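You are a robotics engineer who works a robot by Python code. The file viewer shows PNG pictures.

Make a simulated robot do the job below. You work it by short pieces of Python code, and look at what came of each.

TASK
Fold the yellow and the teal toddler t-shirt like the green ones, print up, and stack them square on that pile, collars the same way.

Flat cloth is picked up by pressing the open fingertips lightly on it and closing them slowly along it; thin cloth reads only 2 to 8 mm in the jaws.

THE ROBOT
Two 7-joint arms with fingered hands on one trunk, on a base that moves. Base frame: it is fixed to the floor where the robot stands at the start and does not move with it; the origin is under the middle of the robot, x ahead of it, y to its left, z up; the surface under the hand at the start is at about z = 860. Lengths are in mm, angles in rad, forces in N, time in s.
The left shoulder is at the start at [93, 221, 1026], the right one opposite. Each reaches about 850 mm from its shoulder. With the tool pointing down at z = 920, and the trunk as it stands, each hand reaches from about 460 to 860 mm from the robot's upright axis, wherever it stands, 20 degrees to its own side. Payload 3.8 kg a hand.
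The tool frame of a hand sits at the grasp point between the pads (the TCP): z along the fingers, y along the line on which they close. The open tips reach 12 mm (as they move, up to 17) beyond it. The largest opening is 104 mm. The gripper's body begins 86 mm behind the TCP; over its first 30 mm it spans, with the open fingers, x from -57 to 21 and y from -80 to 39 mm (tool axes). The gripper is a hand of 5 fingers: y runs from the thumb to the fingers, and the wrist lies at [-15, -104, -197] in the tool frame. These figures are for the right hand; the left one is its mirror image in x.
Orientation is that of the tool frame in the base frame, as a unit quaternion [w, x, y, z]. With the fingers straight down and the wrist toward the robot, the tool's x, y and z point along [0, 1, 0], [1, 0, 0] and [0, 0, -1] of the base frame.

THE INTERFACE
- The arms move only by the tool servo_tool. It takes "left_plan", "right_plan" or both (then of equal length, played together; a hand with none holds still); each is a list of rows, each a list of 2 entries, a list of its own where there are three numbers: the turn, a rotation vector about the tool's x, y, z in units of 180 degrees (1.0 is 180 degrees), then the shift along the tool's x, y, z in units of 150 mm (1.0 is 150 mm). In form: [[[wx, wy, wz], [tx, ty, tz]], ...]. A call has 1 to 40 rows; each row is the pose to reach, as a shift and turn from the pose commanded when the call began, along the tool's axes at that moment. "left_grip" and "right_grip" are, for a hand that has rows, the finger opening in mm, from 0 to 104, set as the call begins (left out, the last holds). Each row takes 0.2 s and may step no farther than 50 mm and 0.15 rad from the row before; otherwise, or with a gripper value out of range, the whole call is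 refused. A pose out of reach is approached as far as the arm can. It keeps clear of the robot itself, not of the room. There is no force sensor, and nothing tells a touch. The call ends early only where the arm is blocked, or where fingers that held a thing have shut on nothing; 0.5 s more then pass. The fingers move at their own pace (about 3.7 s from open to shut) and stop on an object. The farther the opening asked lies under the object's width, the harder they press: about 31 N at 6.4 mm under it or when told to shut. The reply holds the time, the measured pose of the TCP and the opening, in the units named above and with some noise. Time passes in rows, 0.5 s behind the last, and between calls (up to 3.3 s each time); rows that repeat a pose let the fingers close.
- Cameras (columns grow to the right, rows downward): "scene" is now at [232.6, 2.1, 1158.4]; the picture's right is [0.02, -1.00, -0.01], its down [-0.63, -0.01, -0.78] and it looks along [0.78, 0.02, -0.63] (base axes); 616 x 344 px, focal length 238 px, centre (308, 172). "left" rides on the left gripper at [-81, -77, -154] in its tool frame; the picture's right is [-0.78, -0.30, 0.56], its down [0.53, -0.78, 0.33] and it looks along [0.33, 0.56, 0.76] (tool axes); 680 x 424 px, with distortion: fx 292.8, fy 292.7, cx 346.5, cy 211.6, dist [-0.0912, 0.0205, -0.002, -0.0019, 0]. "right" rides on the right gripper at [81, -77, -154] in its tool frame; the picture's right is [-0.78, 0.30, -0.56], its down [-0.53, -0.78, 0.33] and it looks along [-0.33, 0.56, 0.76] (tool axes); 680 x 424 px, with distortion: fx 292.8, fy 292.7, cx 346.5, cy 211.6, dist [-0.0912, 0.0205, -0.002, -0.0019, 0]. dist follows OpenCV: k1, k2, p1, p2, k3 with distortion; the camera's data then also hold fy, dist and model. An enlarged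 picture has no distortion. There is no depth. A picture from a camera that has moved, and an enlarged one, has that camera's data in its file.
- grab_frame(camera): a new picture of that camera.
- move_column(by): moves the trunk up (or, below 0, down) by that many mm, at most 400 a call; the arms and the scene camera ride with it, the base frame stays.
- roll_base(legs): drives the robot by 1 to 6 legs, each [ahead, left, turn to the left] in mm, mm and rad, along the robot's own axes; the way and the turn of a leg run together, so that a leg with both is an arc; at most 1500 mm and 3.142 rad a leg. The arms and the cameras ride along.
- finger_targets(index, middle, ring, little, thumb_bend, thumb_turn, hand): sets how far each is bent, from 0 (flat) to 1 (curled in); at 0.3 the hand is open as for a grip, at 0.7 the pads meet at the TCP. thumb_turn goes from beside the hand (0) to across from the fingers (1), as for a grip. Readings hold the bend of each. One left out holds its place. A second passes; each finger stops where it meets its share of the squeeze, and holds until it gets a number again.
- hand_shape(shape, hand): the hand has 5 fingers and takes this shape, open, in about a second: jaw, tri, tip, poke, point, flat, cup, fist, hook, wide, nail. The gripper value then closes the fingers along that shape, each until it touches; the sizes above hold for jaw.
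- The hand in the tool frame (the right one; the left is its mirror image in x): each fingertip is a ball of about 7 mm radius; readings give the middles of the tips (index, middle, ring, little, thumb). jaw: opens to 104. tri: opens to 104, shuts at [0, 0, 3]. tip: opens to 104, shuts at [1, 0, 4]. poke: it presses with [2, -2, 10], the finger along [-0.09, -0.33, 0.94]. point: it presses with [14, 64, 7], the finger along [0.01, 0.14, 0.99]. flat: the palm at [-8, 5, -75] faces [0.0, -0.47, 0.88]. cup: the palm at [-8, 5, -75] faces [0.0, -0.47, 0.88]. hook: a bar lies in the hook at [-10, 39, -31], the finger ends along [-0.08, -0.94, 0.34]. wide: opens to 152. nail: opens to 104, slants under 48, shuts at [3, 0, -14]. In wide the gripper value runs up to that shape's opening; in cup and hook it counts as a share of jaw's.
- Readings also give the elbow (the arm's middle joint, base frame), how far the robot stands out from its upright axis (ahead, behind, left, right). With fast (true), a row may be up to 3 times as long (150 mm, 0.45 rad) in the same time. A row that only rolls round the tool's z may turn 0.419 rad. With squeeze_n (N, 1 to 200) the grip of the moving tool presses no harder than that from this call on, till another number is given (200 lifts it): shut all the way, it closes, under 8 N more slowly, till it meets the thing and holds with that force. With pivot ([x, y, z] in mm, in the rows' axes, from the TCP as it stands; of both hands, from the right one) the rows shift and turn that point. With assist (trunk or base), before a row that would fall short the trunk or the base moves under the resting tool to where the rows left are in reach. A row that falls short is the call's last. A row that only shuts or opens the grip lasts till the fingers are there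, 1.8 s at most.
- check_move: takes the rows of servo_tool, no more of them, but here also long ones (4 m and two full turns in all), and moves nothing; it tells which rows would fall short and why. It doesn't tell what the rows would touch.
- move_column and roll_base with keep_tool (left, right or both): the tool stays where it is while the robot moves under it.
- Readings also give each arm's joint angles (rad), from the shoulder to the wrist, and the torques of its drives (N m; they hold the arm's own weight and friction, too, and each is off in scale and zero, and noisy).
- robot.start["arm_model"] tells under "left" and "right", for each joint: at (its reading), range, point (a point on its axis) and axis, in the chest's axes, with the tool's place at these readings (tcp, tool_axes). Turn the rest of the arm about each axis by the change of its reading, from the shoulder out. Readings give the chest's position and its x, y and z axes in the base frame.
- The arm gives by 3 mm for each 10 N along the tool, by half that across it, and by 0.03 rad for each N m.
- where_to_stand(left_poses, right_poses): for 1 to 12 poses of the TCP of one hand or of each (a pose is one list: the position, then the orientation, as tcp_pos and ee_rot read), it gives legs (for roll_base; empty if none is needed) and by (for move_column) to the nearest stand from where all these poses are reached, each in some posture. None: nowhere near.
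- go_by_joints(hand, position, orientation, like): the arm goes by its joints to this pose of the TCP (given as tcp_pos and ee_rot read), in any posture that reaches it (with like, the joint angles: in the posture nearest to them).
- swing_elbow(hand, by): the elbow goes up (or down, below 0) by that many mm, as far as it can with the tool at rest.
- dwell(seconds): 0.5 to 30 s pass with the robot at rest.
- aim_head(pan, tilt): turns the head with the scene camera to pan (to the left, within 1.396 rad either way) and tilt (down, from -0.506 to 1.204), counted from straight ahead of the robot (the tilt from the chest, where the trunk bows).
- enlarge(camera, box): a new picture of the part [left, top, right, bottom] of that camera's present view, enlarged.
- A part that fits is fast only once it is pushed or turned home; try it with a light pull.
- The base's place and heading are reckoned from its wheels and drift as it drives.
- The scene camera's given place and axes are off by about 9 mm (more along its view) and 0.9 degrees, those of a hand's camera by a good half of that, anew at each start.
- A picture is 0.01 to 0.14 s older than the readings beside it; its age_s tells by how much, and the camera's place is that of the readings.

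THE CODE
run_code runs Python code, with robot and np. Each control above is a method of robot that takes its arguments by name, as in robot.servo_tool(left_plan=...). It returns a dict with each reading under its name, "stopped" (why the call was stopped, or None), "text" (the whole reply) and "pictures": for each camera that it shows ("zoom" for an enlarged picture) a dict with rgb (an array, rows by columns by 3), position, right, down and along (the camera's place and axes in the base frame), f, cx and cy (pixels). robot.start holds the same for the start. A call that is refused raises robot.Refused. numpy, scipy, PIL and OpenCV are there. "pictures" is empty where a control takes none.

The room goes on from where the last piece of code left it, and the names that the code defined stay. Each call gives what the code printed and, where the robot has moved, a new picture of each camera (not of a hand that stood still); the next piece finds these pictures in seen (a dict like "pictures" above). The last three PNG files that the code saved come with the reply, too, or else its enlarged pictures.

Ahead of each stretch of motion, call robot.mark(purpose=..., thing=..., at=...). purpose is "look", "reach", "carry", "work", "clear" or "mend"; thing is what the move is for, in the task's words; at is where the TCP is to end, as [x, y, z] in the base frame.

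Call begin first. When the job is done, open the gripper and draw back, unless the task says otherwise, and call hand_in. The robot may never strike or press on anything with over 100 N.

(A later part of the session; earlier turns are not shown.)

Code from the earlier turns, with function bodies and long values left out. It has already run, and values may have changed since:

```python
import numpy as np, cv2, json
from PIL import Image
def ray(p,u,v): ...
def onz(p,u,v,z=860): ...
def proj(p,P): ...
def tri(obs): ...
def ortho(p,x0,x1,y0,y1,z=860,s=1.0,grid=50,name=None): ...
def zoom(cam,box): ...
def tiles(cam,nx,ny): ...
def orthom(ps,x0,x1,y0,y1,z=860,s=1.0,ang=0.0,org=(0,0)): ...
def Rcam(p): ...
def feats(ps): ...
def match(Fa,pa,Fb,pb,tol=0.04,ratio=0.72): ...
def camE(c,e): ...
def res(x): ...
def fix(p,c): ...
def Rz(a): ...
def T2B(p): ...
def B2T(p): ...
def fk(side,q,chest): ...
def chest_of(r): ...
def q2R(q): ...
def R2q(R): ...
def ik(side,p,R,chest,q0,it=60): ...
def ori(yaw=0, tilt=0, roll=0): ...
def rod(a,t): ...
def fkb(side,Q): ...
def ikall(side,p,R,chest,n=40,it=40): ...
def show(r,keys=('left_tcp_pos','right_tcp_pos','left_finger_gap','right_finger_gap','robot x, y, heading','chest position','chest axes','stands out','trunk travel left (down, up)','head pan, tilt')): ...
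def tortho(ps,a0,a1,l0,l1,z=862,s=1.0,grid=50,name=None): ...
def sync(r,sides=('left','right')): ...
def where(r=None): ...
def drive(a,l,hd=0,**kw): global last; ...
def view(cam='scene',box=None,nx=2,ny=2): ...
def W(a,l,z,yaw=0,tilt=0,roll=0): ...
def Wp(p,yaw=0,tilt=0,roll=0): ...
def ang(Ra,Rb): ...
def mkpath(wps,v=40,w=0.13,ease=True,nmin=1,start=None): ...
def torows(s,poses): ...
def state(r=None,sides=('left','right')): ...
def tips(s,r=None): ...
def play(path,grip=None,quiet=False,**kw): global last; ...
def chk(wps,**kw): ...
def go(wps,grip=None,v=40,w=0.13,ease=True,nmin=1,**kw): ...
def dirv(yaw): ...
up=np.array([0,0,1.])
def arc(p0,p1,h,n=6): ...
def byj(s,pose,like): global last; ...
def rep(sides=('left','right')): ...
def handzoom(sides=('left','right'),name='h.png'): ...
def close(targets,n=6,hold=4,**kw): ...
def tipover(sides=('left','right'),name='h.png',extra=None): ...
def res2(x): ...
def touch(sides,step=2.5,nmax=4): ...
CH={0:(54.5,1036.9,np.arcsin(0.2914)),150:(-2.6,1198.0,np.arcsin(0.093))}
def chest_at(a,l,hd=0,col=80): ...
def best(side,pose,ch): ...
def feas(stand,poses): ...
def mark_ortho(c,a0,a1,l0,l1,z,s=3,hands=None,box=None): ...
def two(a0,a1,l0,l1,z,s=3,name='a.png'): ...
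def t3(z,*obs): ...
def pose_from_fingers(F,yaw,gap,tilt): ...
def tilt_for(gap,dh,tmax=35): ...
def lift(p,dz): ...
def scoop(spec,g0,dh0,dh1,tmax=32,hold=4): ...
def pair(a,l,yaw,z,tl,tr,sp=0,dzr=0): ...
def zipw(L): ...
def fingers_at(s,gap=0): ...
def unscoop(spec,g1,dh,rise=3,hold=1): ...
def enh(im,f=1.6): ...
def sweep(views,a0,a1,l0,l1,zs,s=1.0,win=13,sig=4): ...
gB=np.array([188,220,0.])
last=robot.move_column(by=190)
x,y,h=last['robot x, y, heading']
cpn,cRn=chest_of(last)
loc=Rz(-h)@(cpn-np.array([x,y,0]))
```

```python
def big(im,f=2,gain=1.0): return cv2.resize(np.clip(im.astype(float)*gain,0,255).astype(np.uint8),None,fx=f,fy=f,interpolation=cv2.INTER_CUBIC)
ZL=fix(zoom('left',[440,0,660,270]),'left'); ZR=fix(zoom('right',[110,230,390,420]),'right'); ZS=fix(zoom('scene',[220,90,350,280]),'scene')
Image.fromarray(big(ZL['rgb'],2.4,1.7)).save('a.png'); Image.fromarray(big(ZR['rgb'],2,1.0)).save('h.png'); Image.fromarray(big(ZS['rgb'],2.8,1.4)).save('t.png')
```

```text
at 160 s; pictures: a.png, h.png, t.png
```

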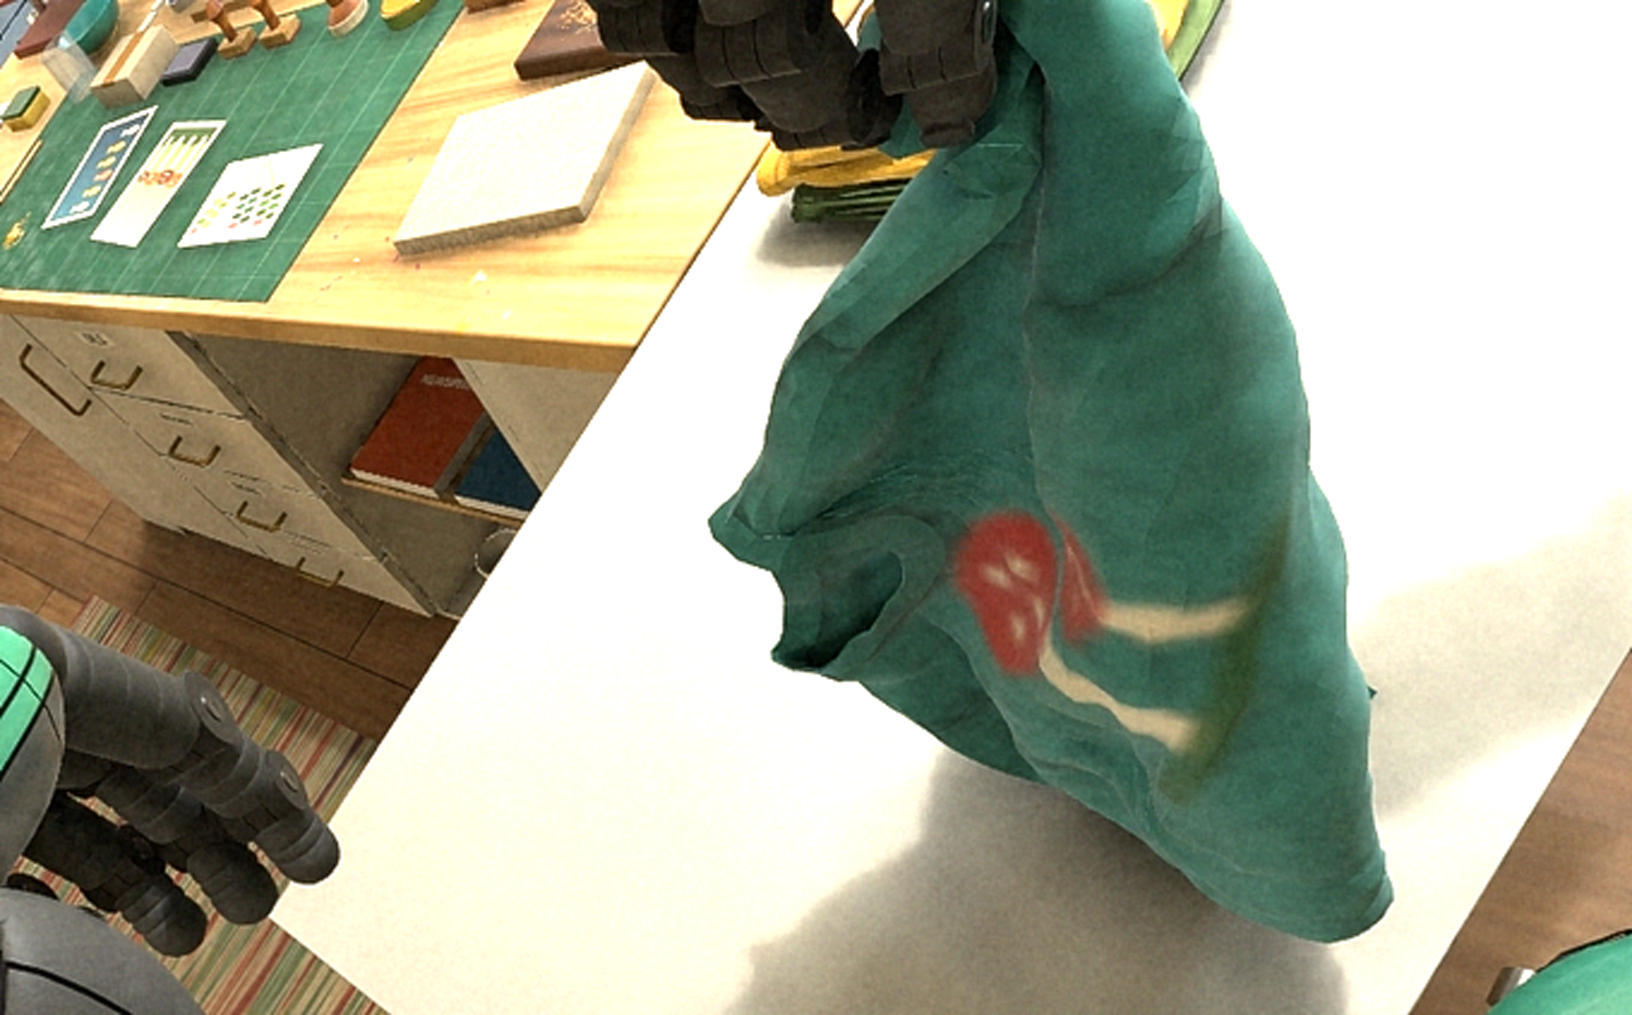

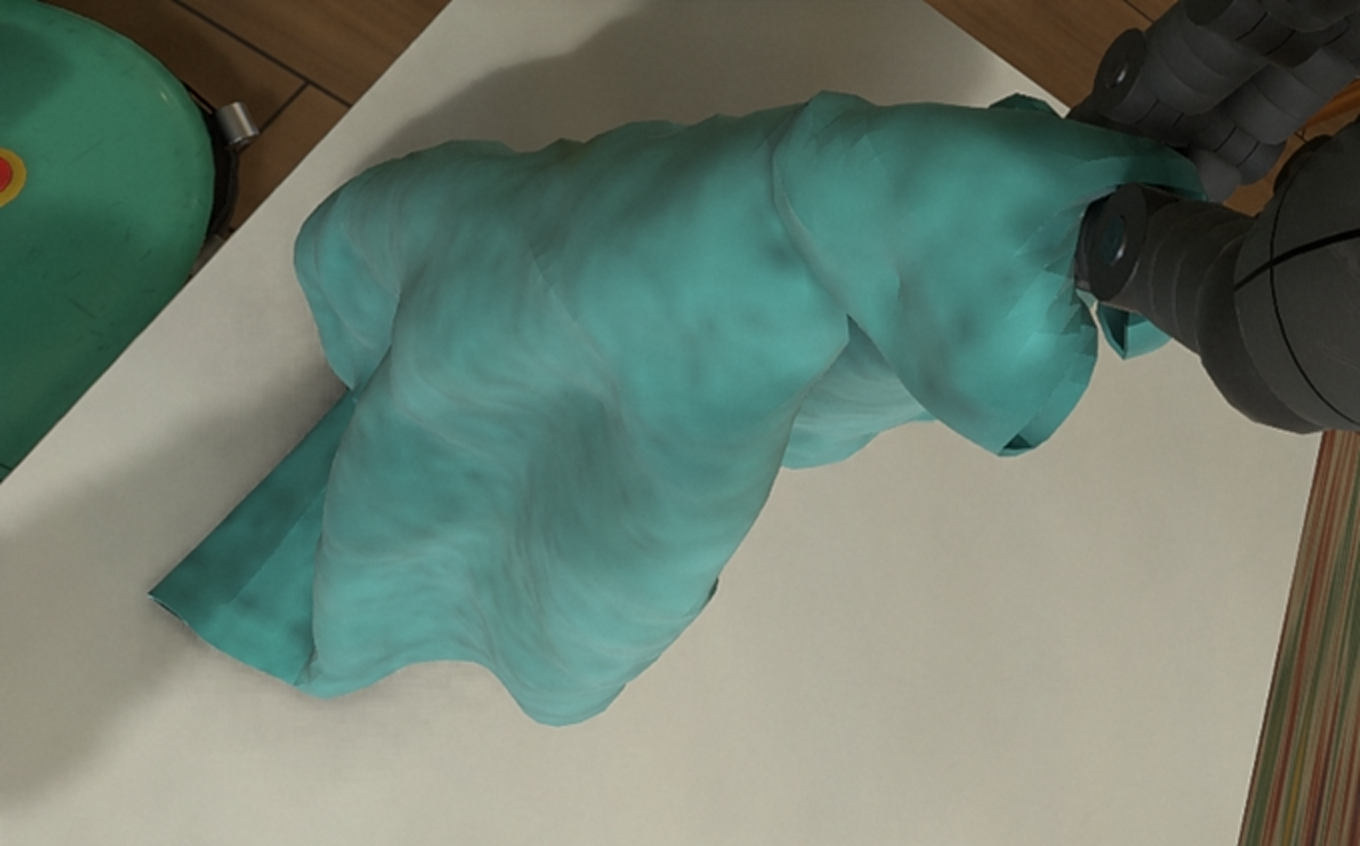

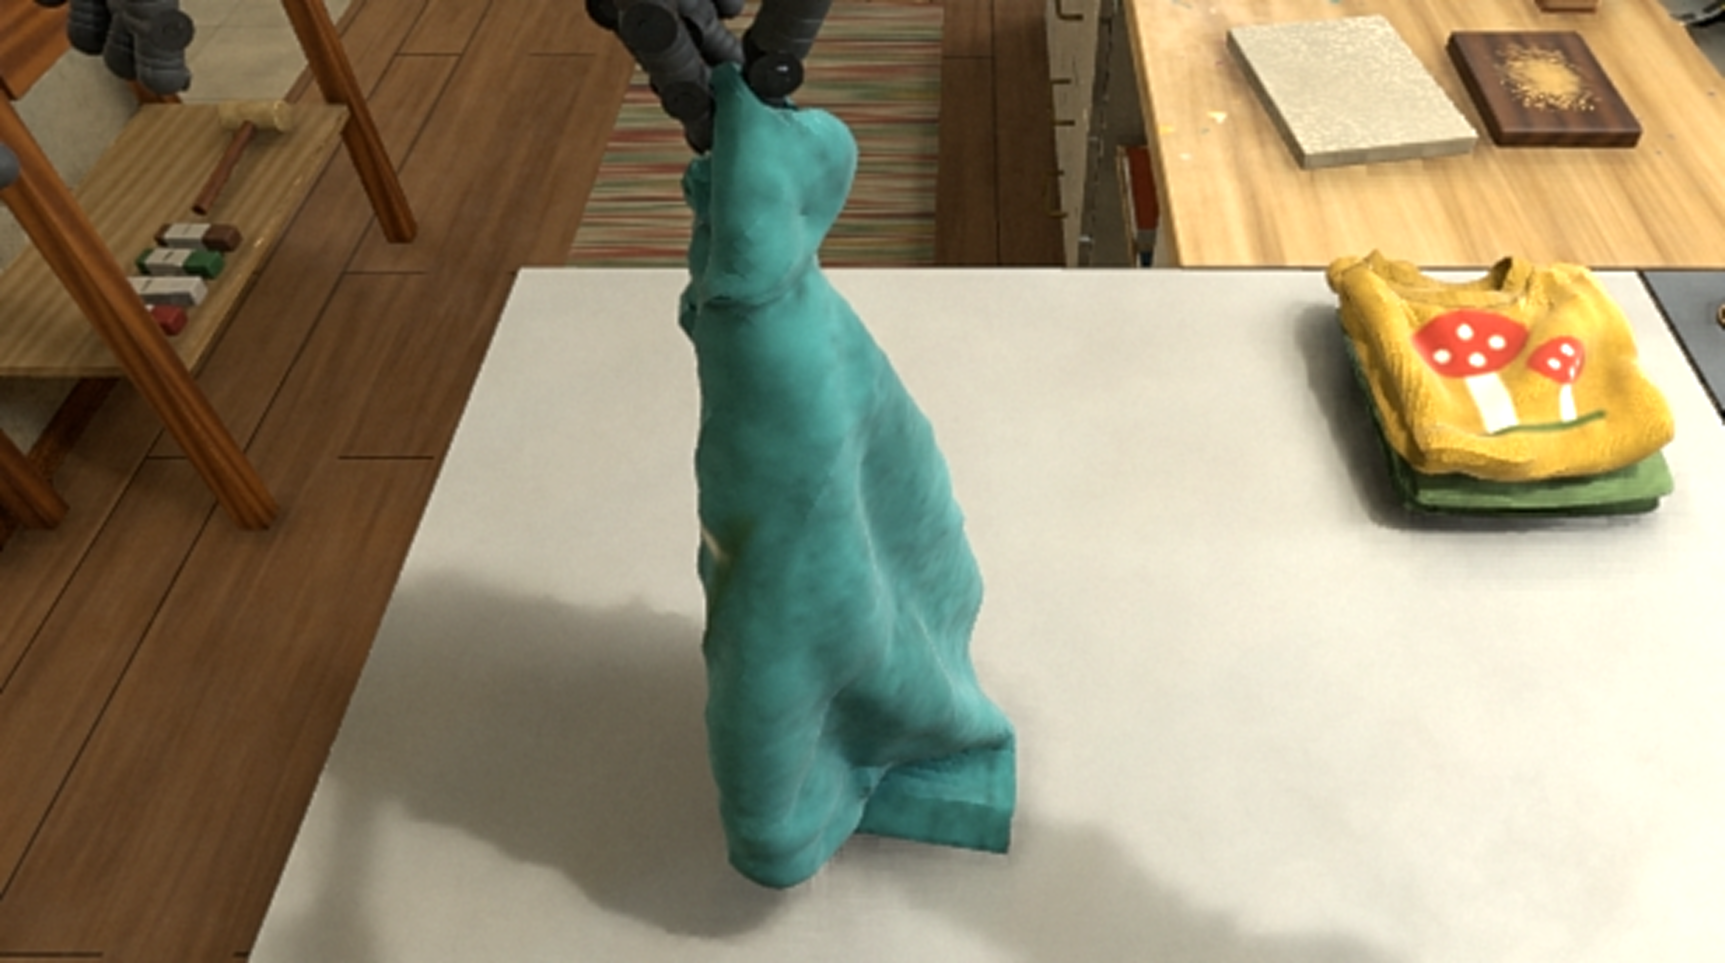

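```python
for yaw,tilt,roll,a,z in [(175,-35,0,130,1365),(170,-45,0,130,1365),(160,-30,0,130,1365),(150,-20,0,130,1365)]:
    wp={'right':[W(130,530,1300,(95+yaw)/2,tilt/2,roll/2),W(a,490,z,yaw,tilt,roll)]}
    print(yaw,tilt); r=chk(wp); print(best('right',wp['right'][-1],chest_of(last)))
```

```text
175 -35
14 rows: every row is in reach
right fingertips at the last pose, as now bent (base frame): [[619.0, 193.0, 1358.0], [628.0, 207.0, 1360.0], [636.0, 223.0, 1364.0], [635.0, 240.0, 1374.0], [630.0, 194.0, 1367.0]]
(np.float64(0.06379063449897493), array([ 2.07 ,  0.279, -1.405,  1.372,  2.034, -1.943, -1.83 ]))
170 -45
14 rows: every row is in reach
right fingertips at the last pose, as now bent (base frame): [[619.0, 193.0, 1358.0], [630.0, 206.0, 1360.0], [638.0, 222.0, 1364.0], [638.0, 240.0, 1373.0], [629.0, 194.0, 1368.0]]
(np.float64(0.1455809225264264), array([ 2.108,  0.314, -1.429,  1.517,  1.93 , -1.862, -1.693]))
160 -30
12 rows: every row is in reach
right fingertips at the last pose, as now bent (base frame): [[617.0, 195.0, 1358.0], [630.0, 205.0, 1359.0], [642.0, 219.0, 1364.0], [646.0, 235.0, 1375.0], [629.0, 193.0, 1366.0]]
(np.float64(0.2989836407837705), array([ 2.441,  0.19 , -1.979,  1.261,  2.538, -1.708, -1.844]))
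150 -20
10 rows: every row is in reach
right fingertips at the last pose, as now bent (base frame): [[616.0, 197.0, 1358.0], [630.0, 205.0, 1359.0], [645.0, 215.0, 1364.0], [653.0, 229.0, 1376.0], [628.0, 192.0, 1365.0]]
(np.float64(0.22382900198106048), array([ 2.343,  0.187, -1.937,  1.125,  2.617, -1.783, -1.703]))
at 160 s; pictures: scene
```

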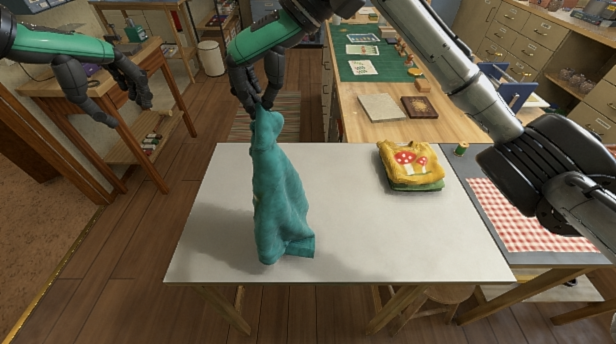

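```python
wp={'right':[W(132,535,1310,125,-18),W(135,490,1385,170,-45)],'left':[W(135,780,1160,-15,0,-30),W(125,740,1080,0,0,-70)]}
r=chk(wp)
robot.mark(purpose='carry',thing='teal t-shirt, lift it to hang open',at=list(T2B([135,490,1385])))
if 'every row' in r['text']:
    go(wp,v=22,w=0.09,grip={'left':60})
    ZS=fix(zoom('scene',[220,20,400,280]),'scene'); Image.fromarray(big(ZS['rgb'],2.8,1.4)).save('t.png')
```

```text
14 rows: every row is in reach
left fingertips at the last pose, as now bent (base frame): [[736.0, 417.0, 1084.0], [738.0, 422.0, 1069.0], [742.0, 431.0, 1054.0], [751.0, 445.0, 1044.0], [684.0, 441.0, 1079.0]]
right fingertips at the last pose, as now bent (base frame): [[624.0, 191.0, 1378.0], [634.0, 204.0, 1380.0], [643.0, 220.0, 1384.0], [642.0, 238.0, 1393.0], [634.0, 192.0, 1388.0]]
right at [ 135.4  488.5 1385. ] err [ 0.4 -1.5  0. ] rot 0.005 gap 0.0 q [ 2.22  0.3  -1.53  1.44  2.03 -1.83 -1.77] elbow [ -50.  228. 1492.]
left at [ 125.   738.4 1079.4] err [ 0.  -1.6 -0.6] rot 0.005 gap 59.0 q [-0.26  0.74  0.24  1.92  1.87 -0.92  0.19] elbow [-308.  930. 1109.]
at 166 s; pictures: scene, right, left, t.png
```

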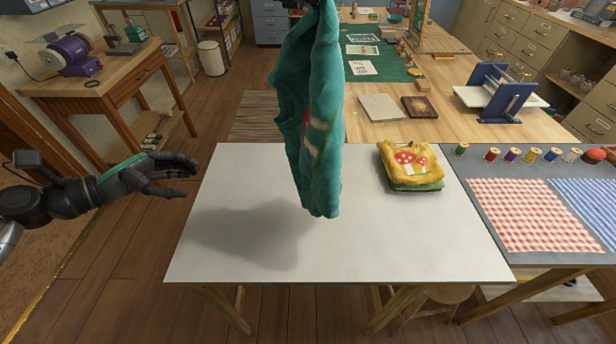

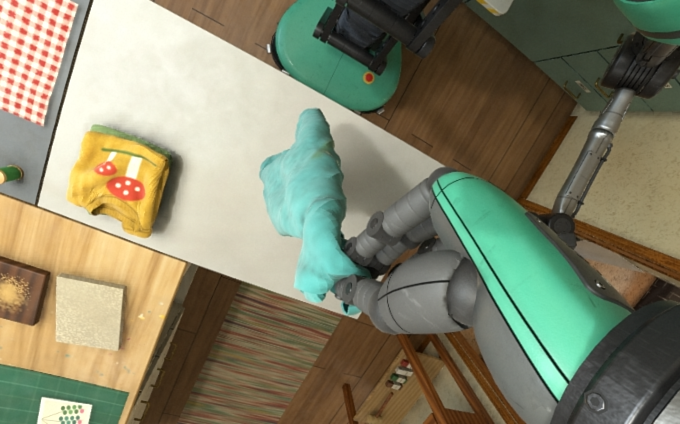

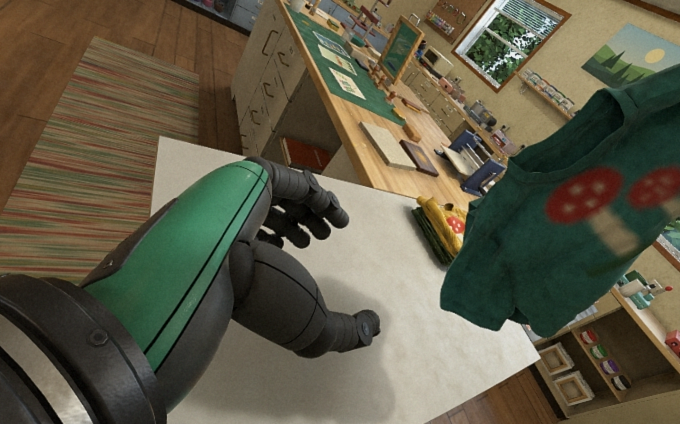

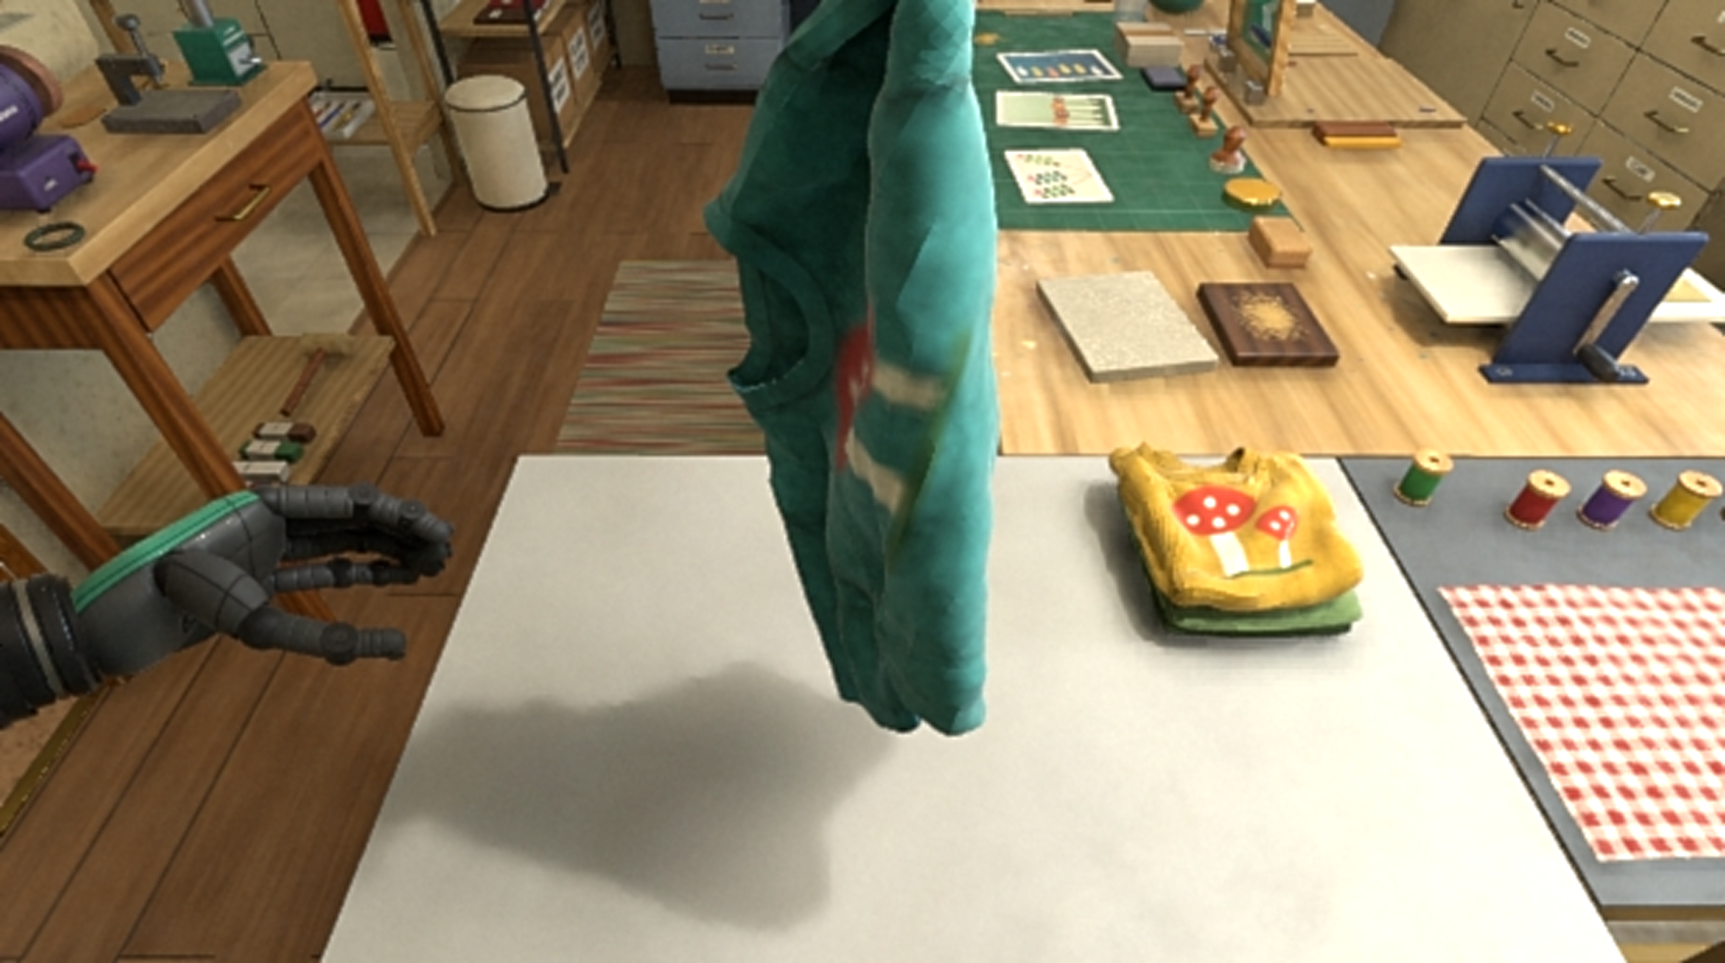

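```python
ZL=fix(zoom('left',[415,150,625,350]),'left'); ZS=fix(zoom('scene',[260,110,370,230]),'scene')
Image.fromarray(big(ZL['rgb'],2,2.0)).save('a.png'); Image.fromarray(big(ZS['rgb'],2.4,1.6)).save('t.png')
ZR=fix(zoom('right',[230,90,400,330]),'right'); Image.fromarray(big(ZR['rgb'],2,0.9)).save('h.png')
```

```text
at 166 s; pictures: a.png, t.png, h.png
```

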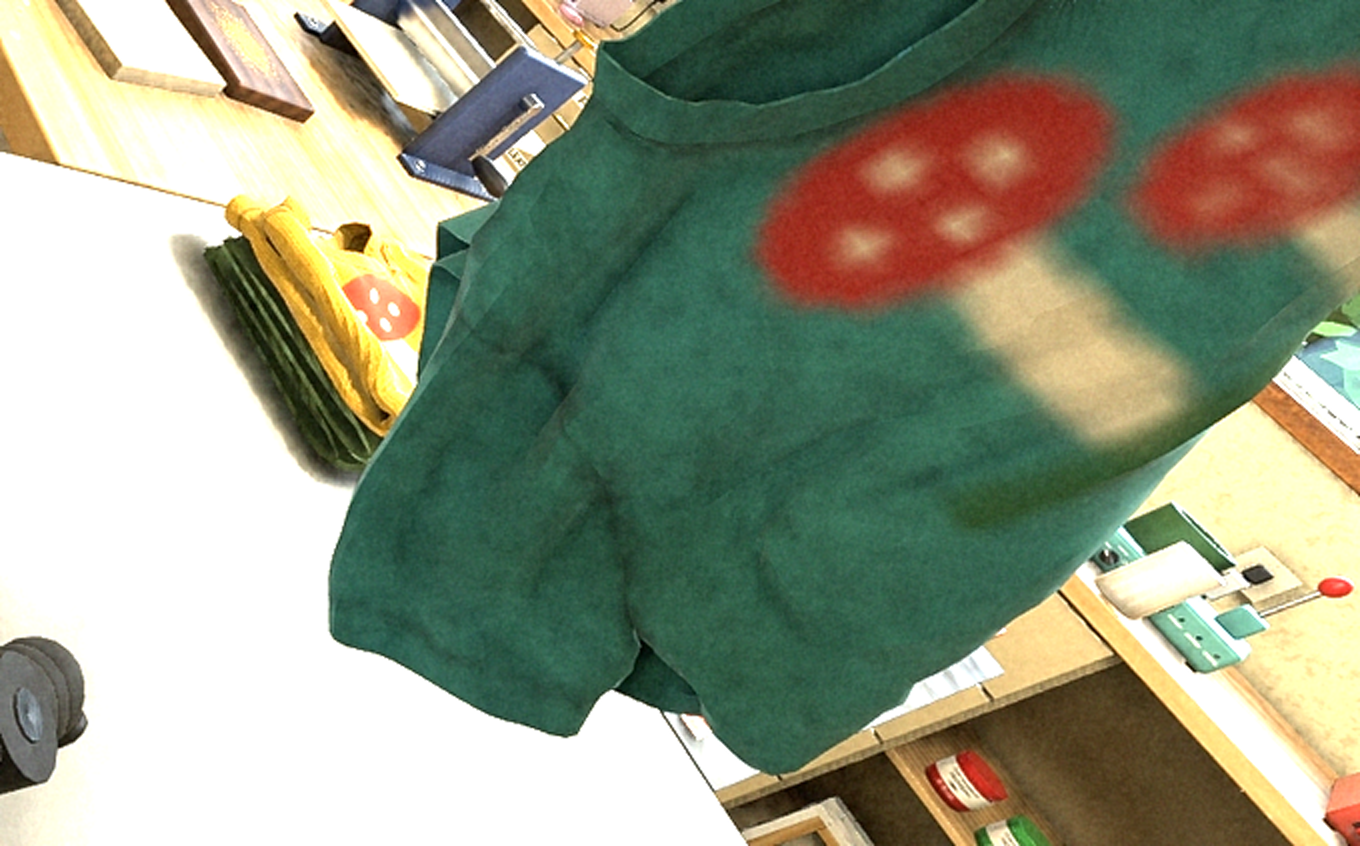

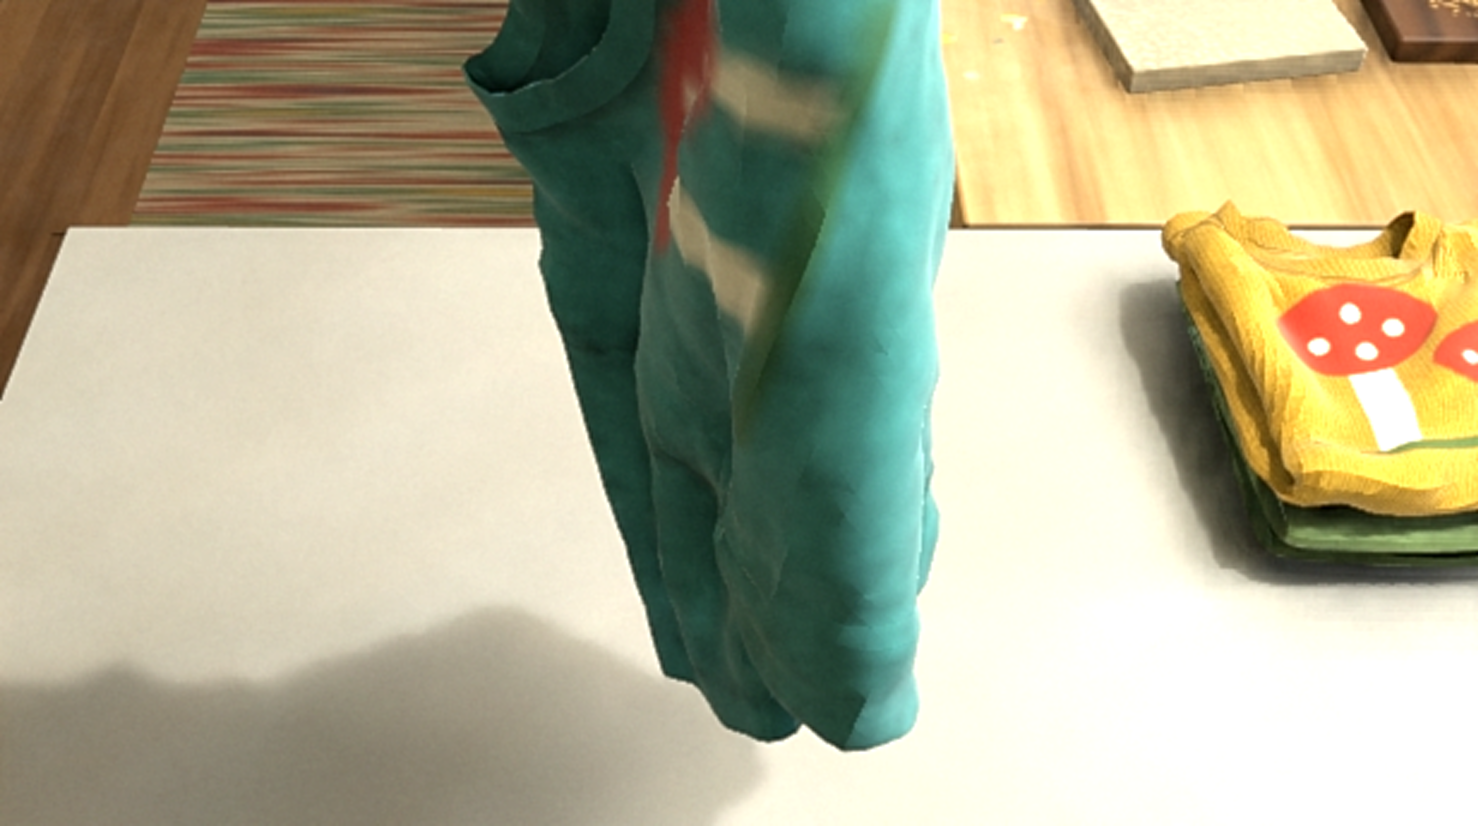

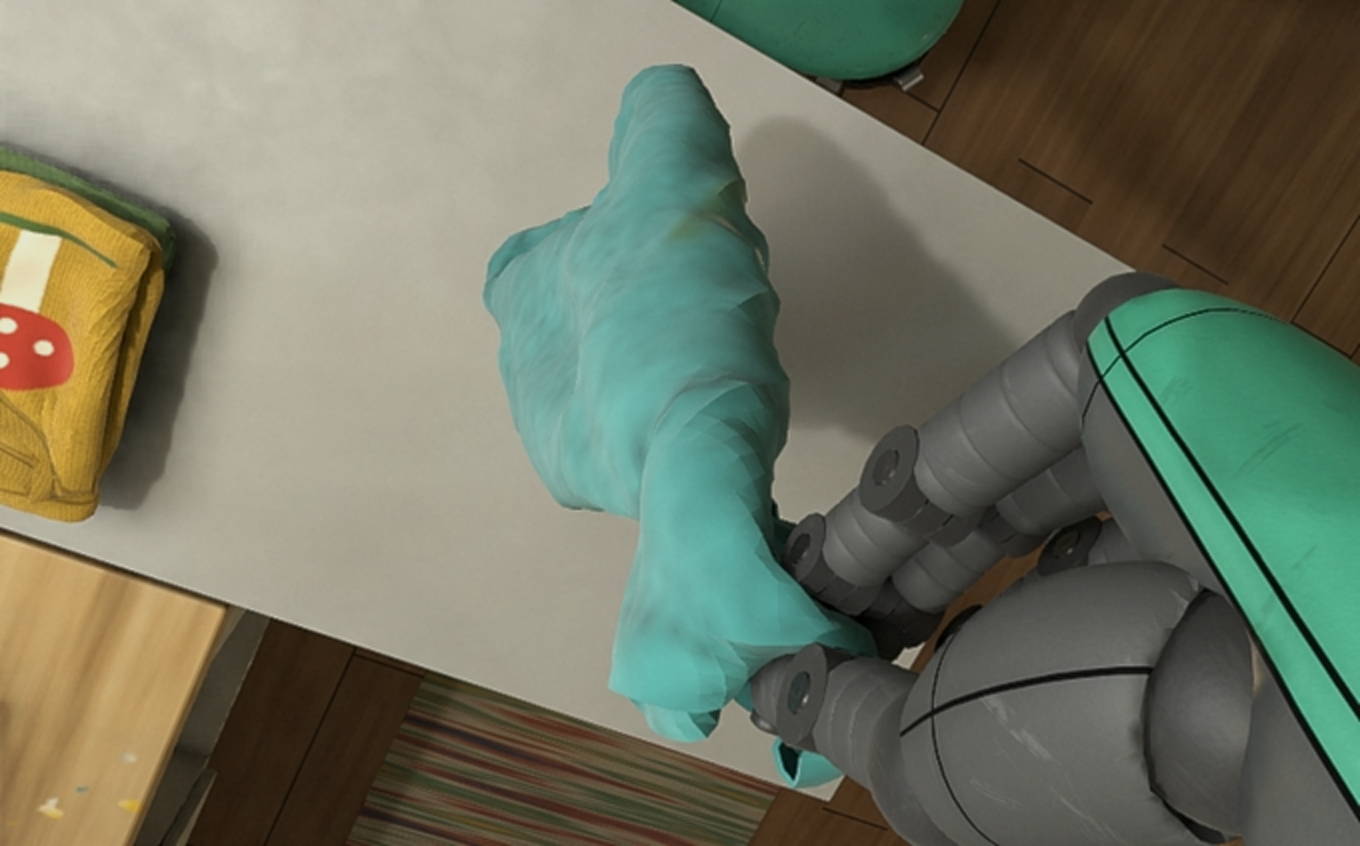

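```python
pts={}
for n,l,s in [('tip',(333,635),(668,677)),('low',(570,736),(770,741)),('collar',(600,42),(466,64)),('fold',(780,772),(852,750)),('armhole top',(465,315),(542,262)),('underarm',(635,630),(725,600)),('dot',(960,222),(685,150))]:
    P,e=tri([(ZL,l[0]/2,l[1]/2),(ZS,s[0]/2.4,s[1]/2.4)]); pts[n]=B2T(P); print(n,B2T(P).round(1),e)
```

```text
tip [121.1 499.2 976.1] [1.2, 1.2]
low [  67.2  469.  1018.7] [2.4, 2.4]
collar [ 199.3  555.6 1170.3] [1.3, 1.3]
fold [  38.3  449.8 1060. ] [2.1, 2.1]
armhole top [ 176.5  537.3 1101.3] [11.6, 11.6]
underarm [  85.3  483.  1062.4] [3.8, 3.8]
dot [ 130.4  493.7 1192. ] [1.2, 1.2]
at 166 s; pictures: none, as the robot has not moved
```

```python
G=np.array([117,497,1004.]); Rg=ori(-38,0,-88); zt_=Rg[:,2]; print(Rg)
pre=G-60*zt_
wp={'left':[Wp(G-130*zt_+[0,20,25],-28,0,-82),Wp(pre,-38,0,-88)]}
r=chk({'left':wp['left']+[Wp(G,-38,0,-88)]})
robot.mark(purpose='reach',thing='teal t-shirt, second sleeve',at=list(T2B(G)))
if 'every row' in r['text']:
    go(wp,v=25,w=0.1)
    ZL=fix(zoom('left',[290,150,560,380]),'left'); ZS=fix(zoom('scene',[240,140,350,240]),'scene')
    Image.fromarray(big(ZL['rgb'],2,2.0)).save('a.png'); Image.fromarray(big(ZS['rgb'],2,1.6)).save('t.png')
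```

```text
[[ 0.021  0.788 -0.615]
 [ 0.028 -0.616 -0.788]
 [-0.999  0.    -0.035]]
10 rows: every row is in reach
left fingertips at the last pose, as now bent (base frame): [[627.0, 177.0, 1010.0], [628.0, 177.0, 993.0], [633.0, 178.0, 976.0], [645.0, 183.0, 961.0], [592.0, 242.0, 1004.0]]
left at [ 153.9  543.4 1005.7] err [-0.1 -0.8 -0.4] rot 0.006 gap 59.0 q [ 0.49  0.27 -0.35  1.01  1.96 -1.44 -0.18] elbow [-125.  797. 1080.]
at 170 s; pictures: scene, left, a.png, t.png
```

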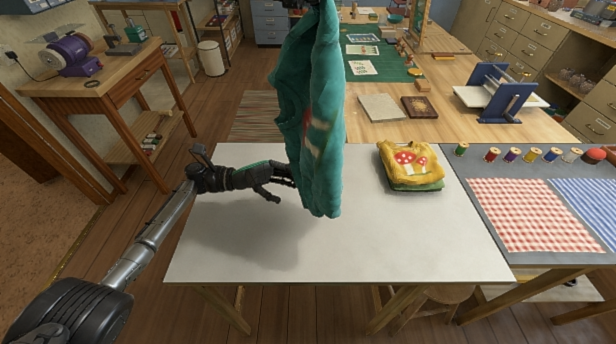

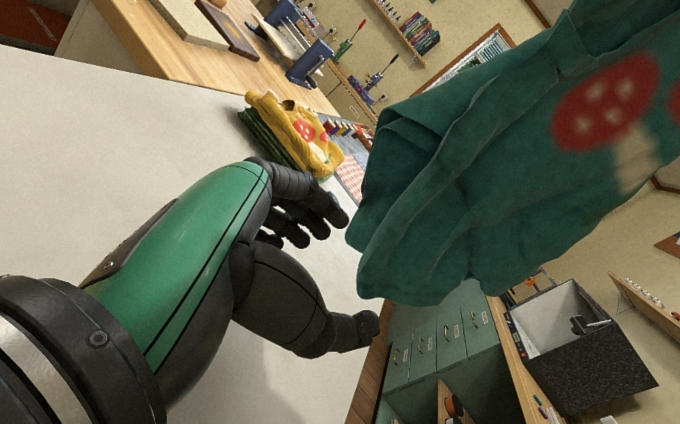

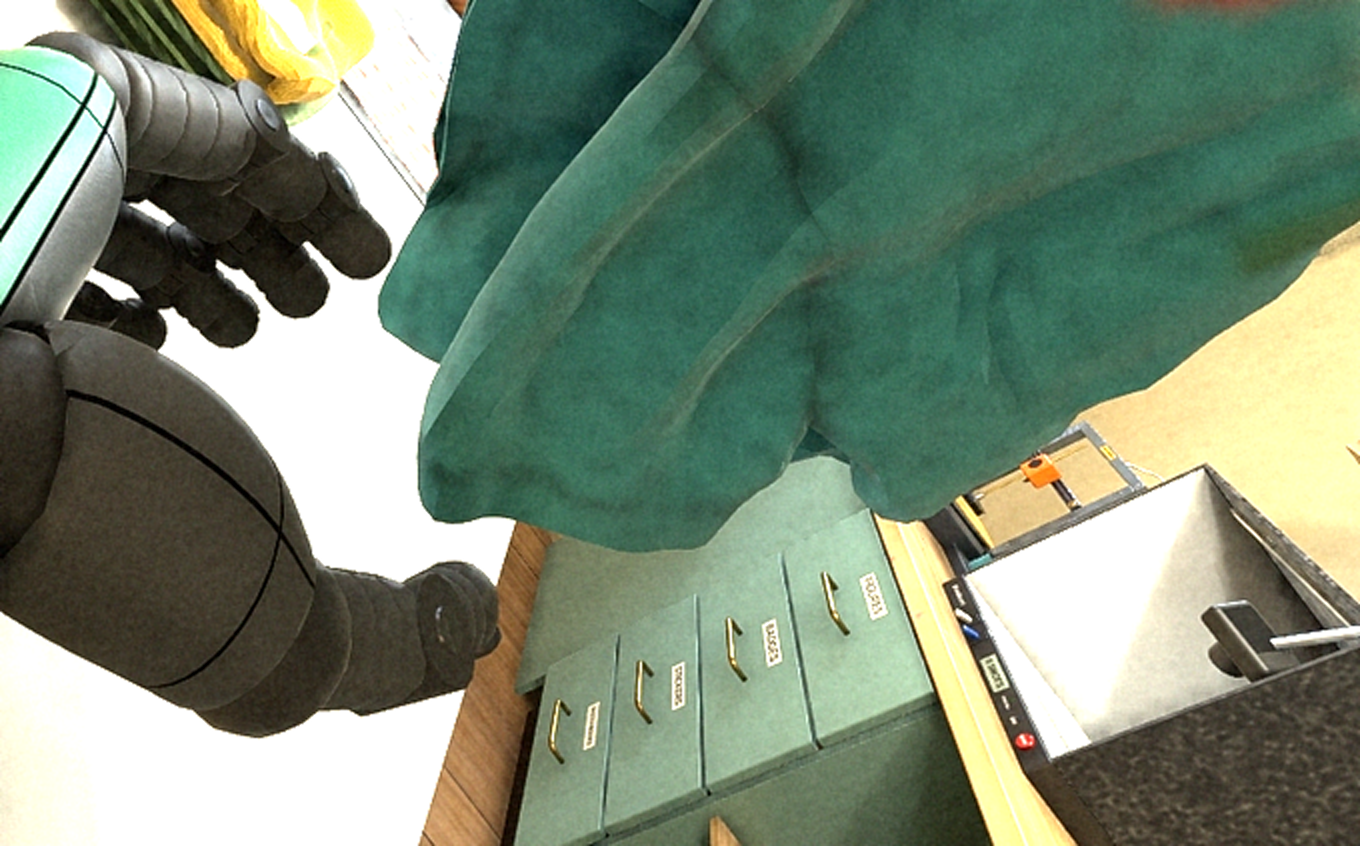

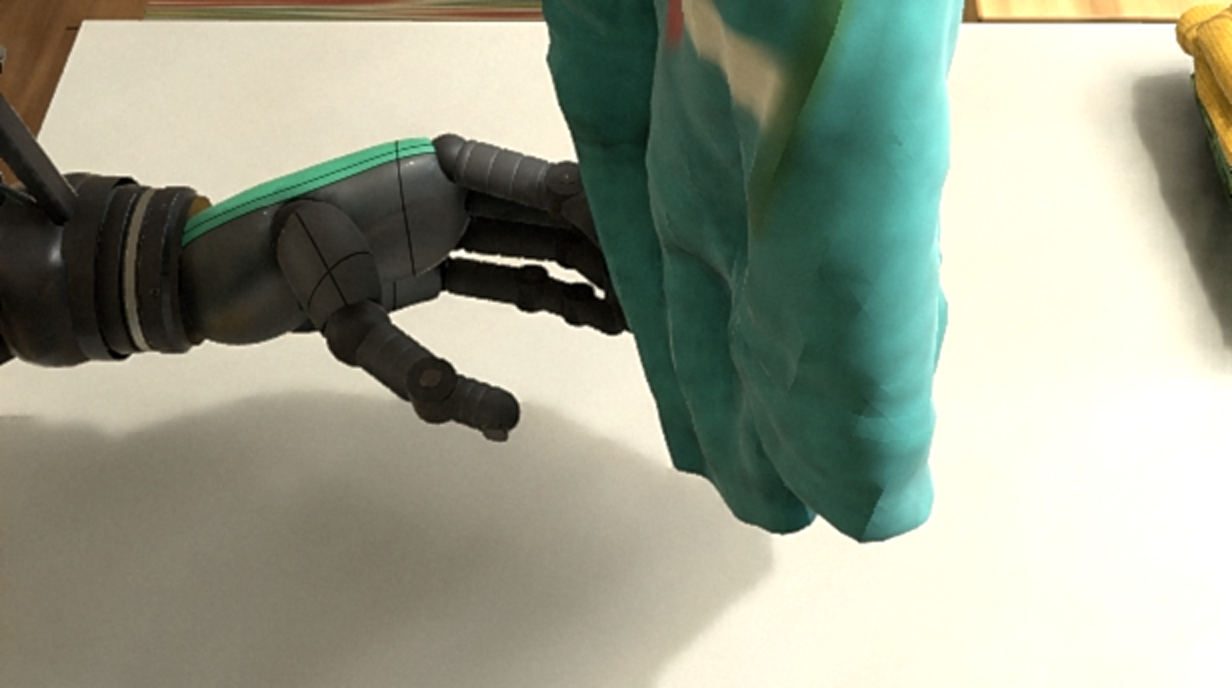

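```python
P,e=tri([(ZL,437/2,518/2),(ZS,678/2,470/2)]); print('tip',B2T(P).round(1),e)
PR=fix(robot.grab_frame(camera='right')['pictures']['right'],'right')
ZR=fix(zoom('right',[230,90,400,330]),'right'); im=big(ZR['rgb'],2,0.9)
for (u,v),col in [((385,320),(255,0,0)),((425,205),(0,0,255)),((465,10),(255,255,0))]:
    o,d=ray(ZL,u/2,v/2)
    for t in range(200,461,40):
        Q=o+d*t; uv=proj(ZR,Q)*2; cv2.circle(im,(int(uv[0]),int(uv[1])),4,col,-1); cv2.putText(im,str(t),(int(uv[0])+4,int(uv[1])),0,0.45,col,1)
        print((u,v),t,B2T(Q).round())
Image.fromarray(im).save('h.png')
```

```text
tip [116.7 501.8 981.1] [2.5, 2.5]
(385, 320) 200 [ 165.  533. 1014.]
(385, 320) 240 [161. 497. 998.]
(385, 320) 280 [156. 460. 981.]
(385, 320) 320 [152. 424. 965.]
(385, 320) 360 [148. 388. 948.]
(385, 320) 400 [143. 352. 932.]
(385, 320) 440 [139. 316. 915.]
(425, 205) 200 [ 178.  524. 1032.]
(425, 205) 240 [ 177.  486. 1020.]
(425, 205) 280 [ 175.  449. 1007.]
(425, 205) 320 [173. 411. 994.]
(425, 205) 360 [172. 373. 981.]
(425, 205) 400 [170. 335. 968.]
(425, 205) 440 [168. 297. 956.]
(465, 10) 200 [ 204.  518. 1061.]
(465, 10) 240 [ 208.  478. 1054.]
(465, 10) 280 [ 211.  439. 1047.]
(465, 10) 320 [ 215.  400. 1040.]
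(465, 10) 360 [ 218.  361. 1032.]
(465, 10) 400 [ 222.  322. 1025.]
(465, 10) 440 [ 225.  282. 1018.]
at 170 s; pictures: h.png
```

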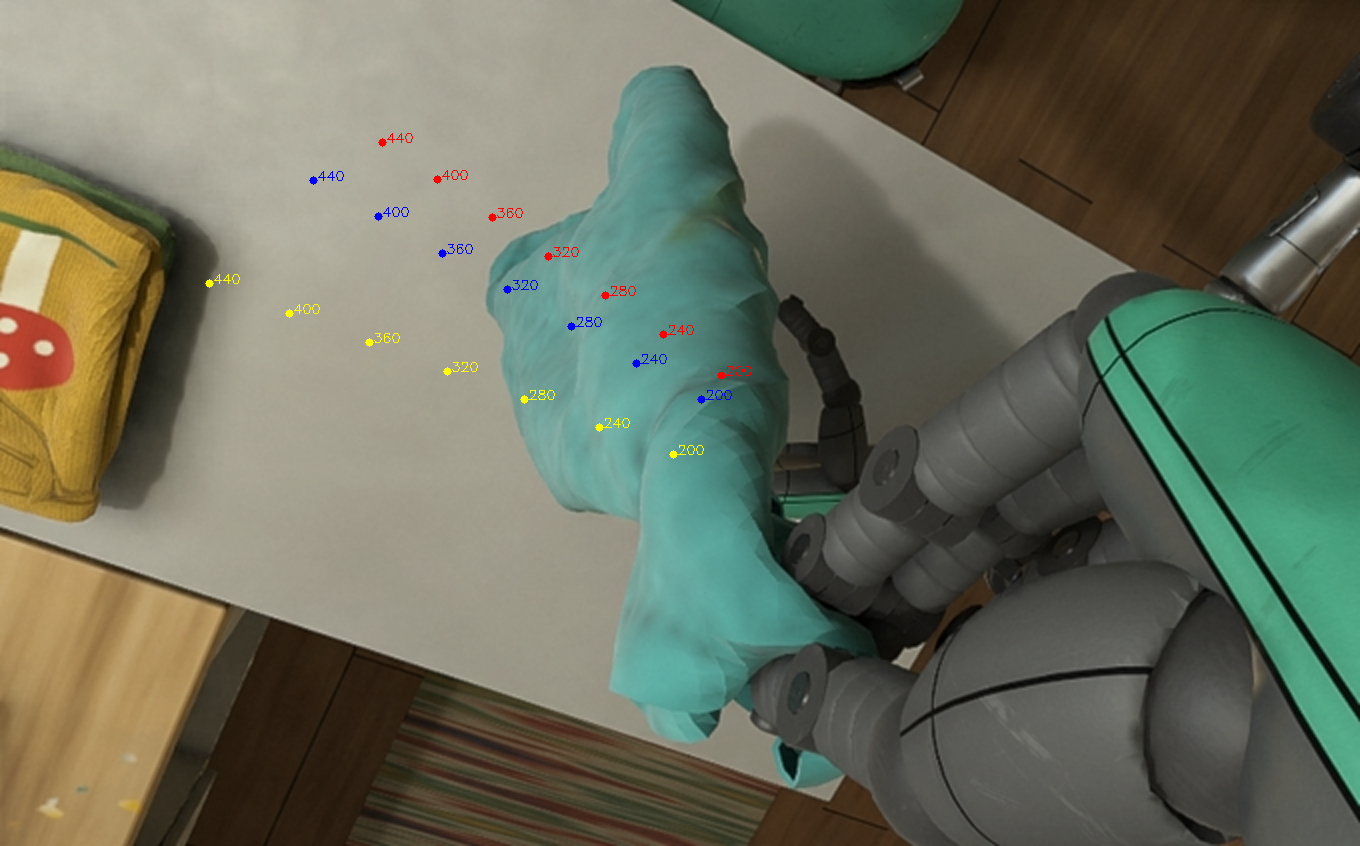

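```python
G=np.array([112,497,1008.])
go({'left':[Wp(G,-38,0,-88)]},v=14,grip=50); handzoom(['left'],'a.png')
close({'left':Wp(G,-38,0,-88)},n=9,hold=3); rep(['left']); handzoom(['left'],'h.png')
```

```text
left at [ 112.   496.8 1008. ] err [-0.  -0.2  0. ] rot 0.004 gap 49.7 q [ 0.34  0.28 -0.4   1.26  1.94 -1.31 -0.1 ] elbow [-163.  796. 1058.]
left at [ 112.3  497.  1007.9] err [ 0.3 -0.  -0.1] rot 0.004 gap 0.0 q [ 0.34  0.28 -0.4   1.26  1.94 -1.31 -0.1 ] elbow [-163.  796. 1058.]
left [0.68, 0.72, 0.72, 0.72, 0.71, 1.0] [11.38, 0.87, 3.53, 6.67, 1.14, 0.0, -0.05]
[[111.2, 491.5, 1014.7], [111.1, 495.5, 997.3], [105.2, 498.6, 1008.6]]
at 177 s; pictures: scene, left, a.png, h.png
```

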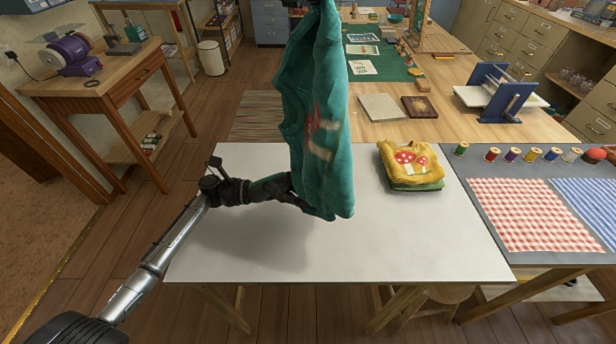

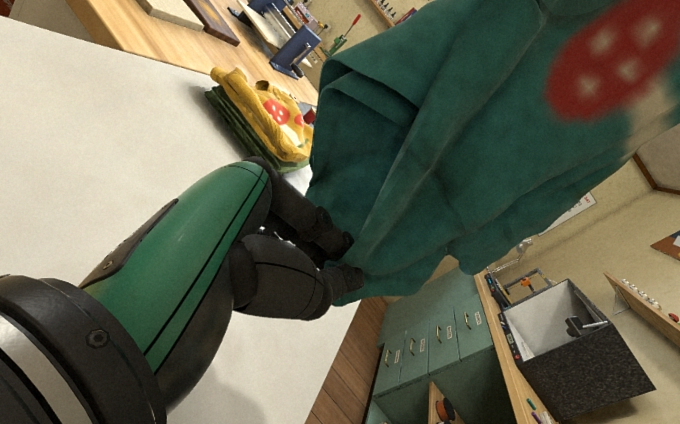

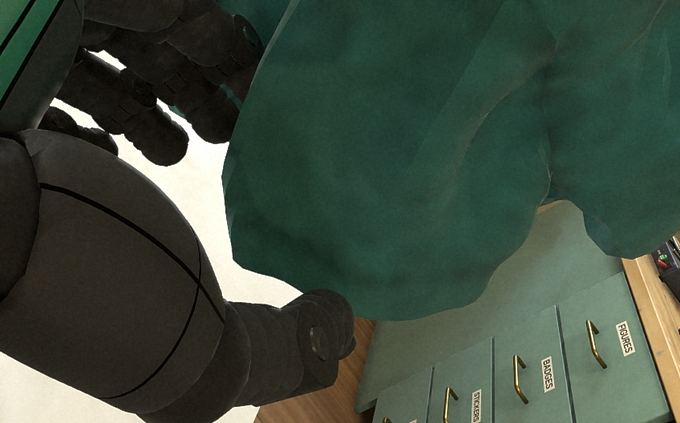

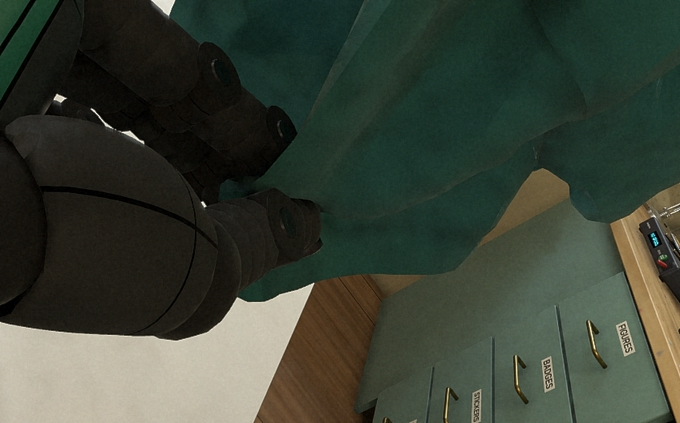

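```python
wp={'left':[W(122,620,1060,-28,0,-68),W(135,715,1190,-14,5,-38),W(150,748,1310,0,10,-8)],'right':[W(138,450,1375,170,-45),W(145,390,1345,170,-45),W(150,342,1310,170,-45)]}
r=chk(wp)
robot.mark(purpose='work',thing='teal t-shirt, spread it by both sleeves',at=list(T2B([150,748,1310])))
if 'every row' in r['text']:
    go(wp,v=24,w=0.09)
    Image.fromarray(big(zoom('scene',[70,0,500,280])['rgb'],2,1.4)).save('t.png')
```

```text
15 rows: every row is in reach
left fingertips at the last pose, as now bent (base frame): [[740.0, 421.0, 1307.0], [743.0, 440.0, 1306.0], [750.0, 456.0, 1306.0], [756.0, 471.0, 1317.0], [732.0, 431.0, 1306.0]]
right fingertips at the last pose, as now bent (base frame): [[582.0, 49.0, 1302.0], [593.0, 62.0, 1305.0], [601.0, 77.0, 1309.0], [600.0, 95.0, 1317.0], [591.0, 50.0, 1312.0]]
left at [ 150.2  745.9 1311.1] err [ 0.2 -2.1  1.1] rot 0.005 gap 0.0 q [ 1.03  1.09 -0.37  2.18  1.17 -1.64  0.8 ] elbow [-142.  981. 1266.]
right at [ 149.6  342.5 1309.7] err [-0.4  0.5 -0.3] rot 0.008 gap 0.0 q [ 2.12  0.78 -1.6   1.81  1.9  -1.76 -1.92] elbow [ -84.  100. 1435.]
at 182 s; pictures: scene, right, left, t.png
```

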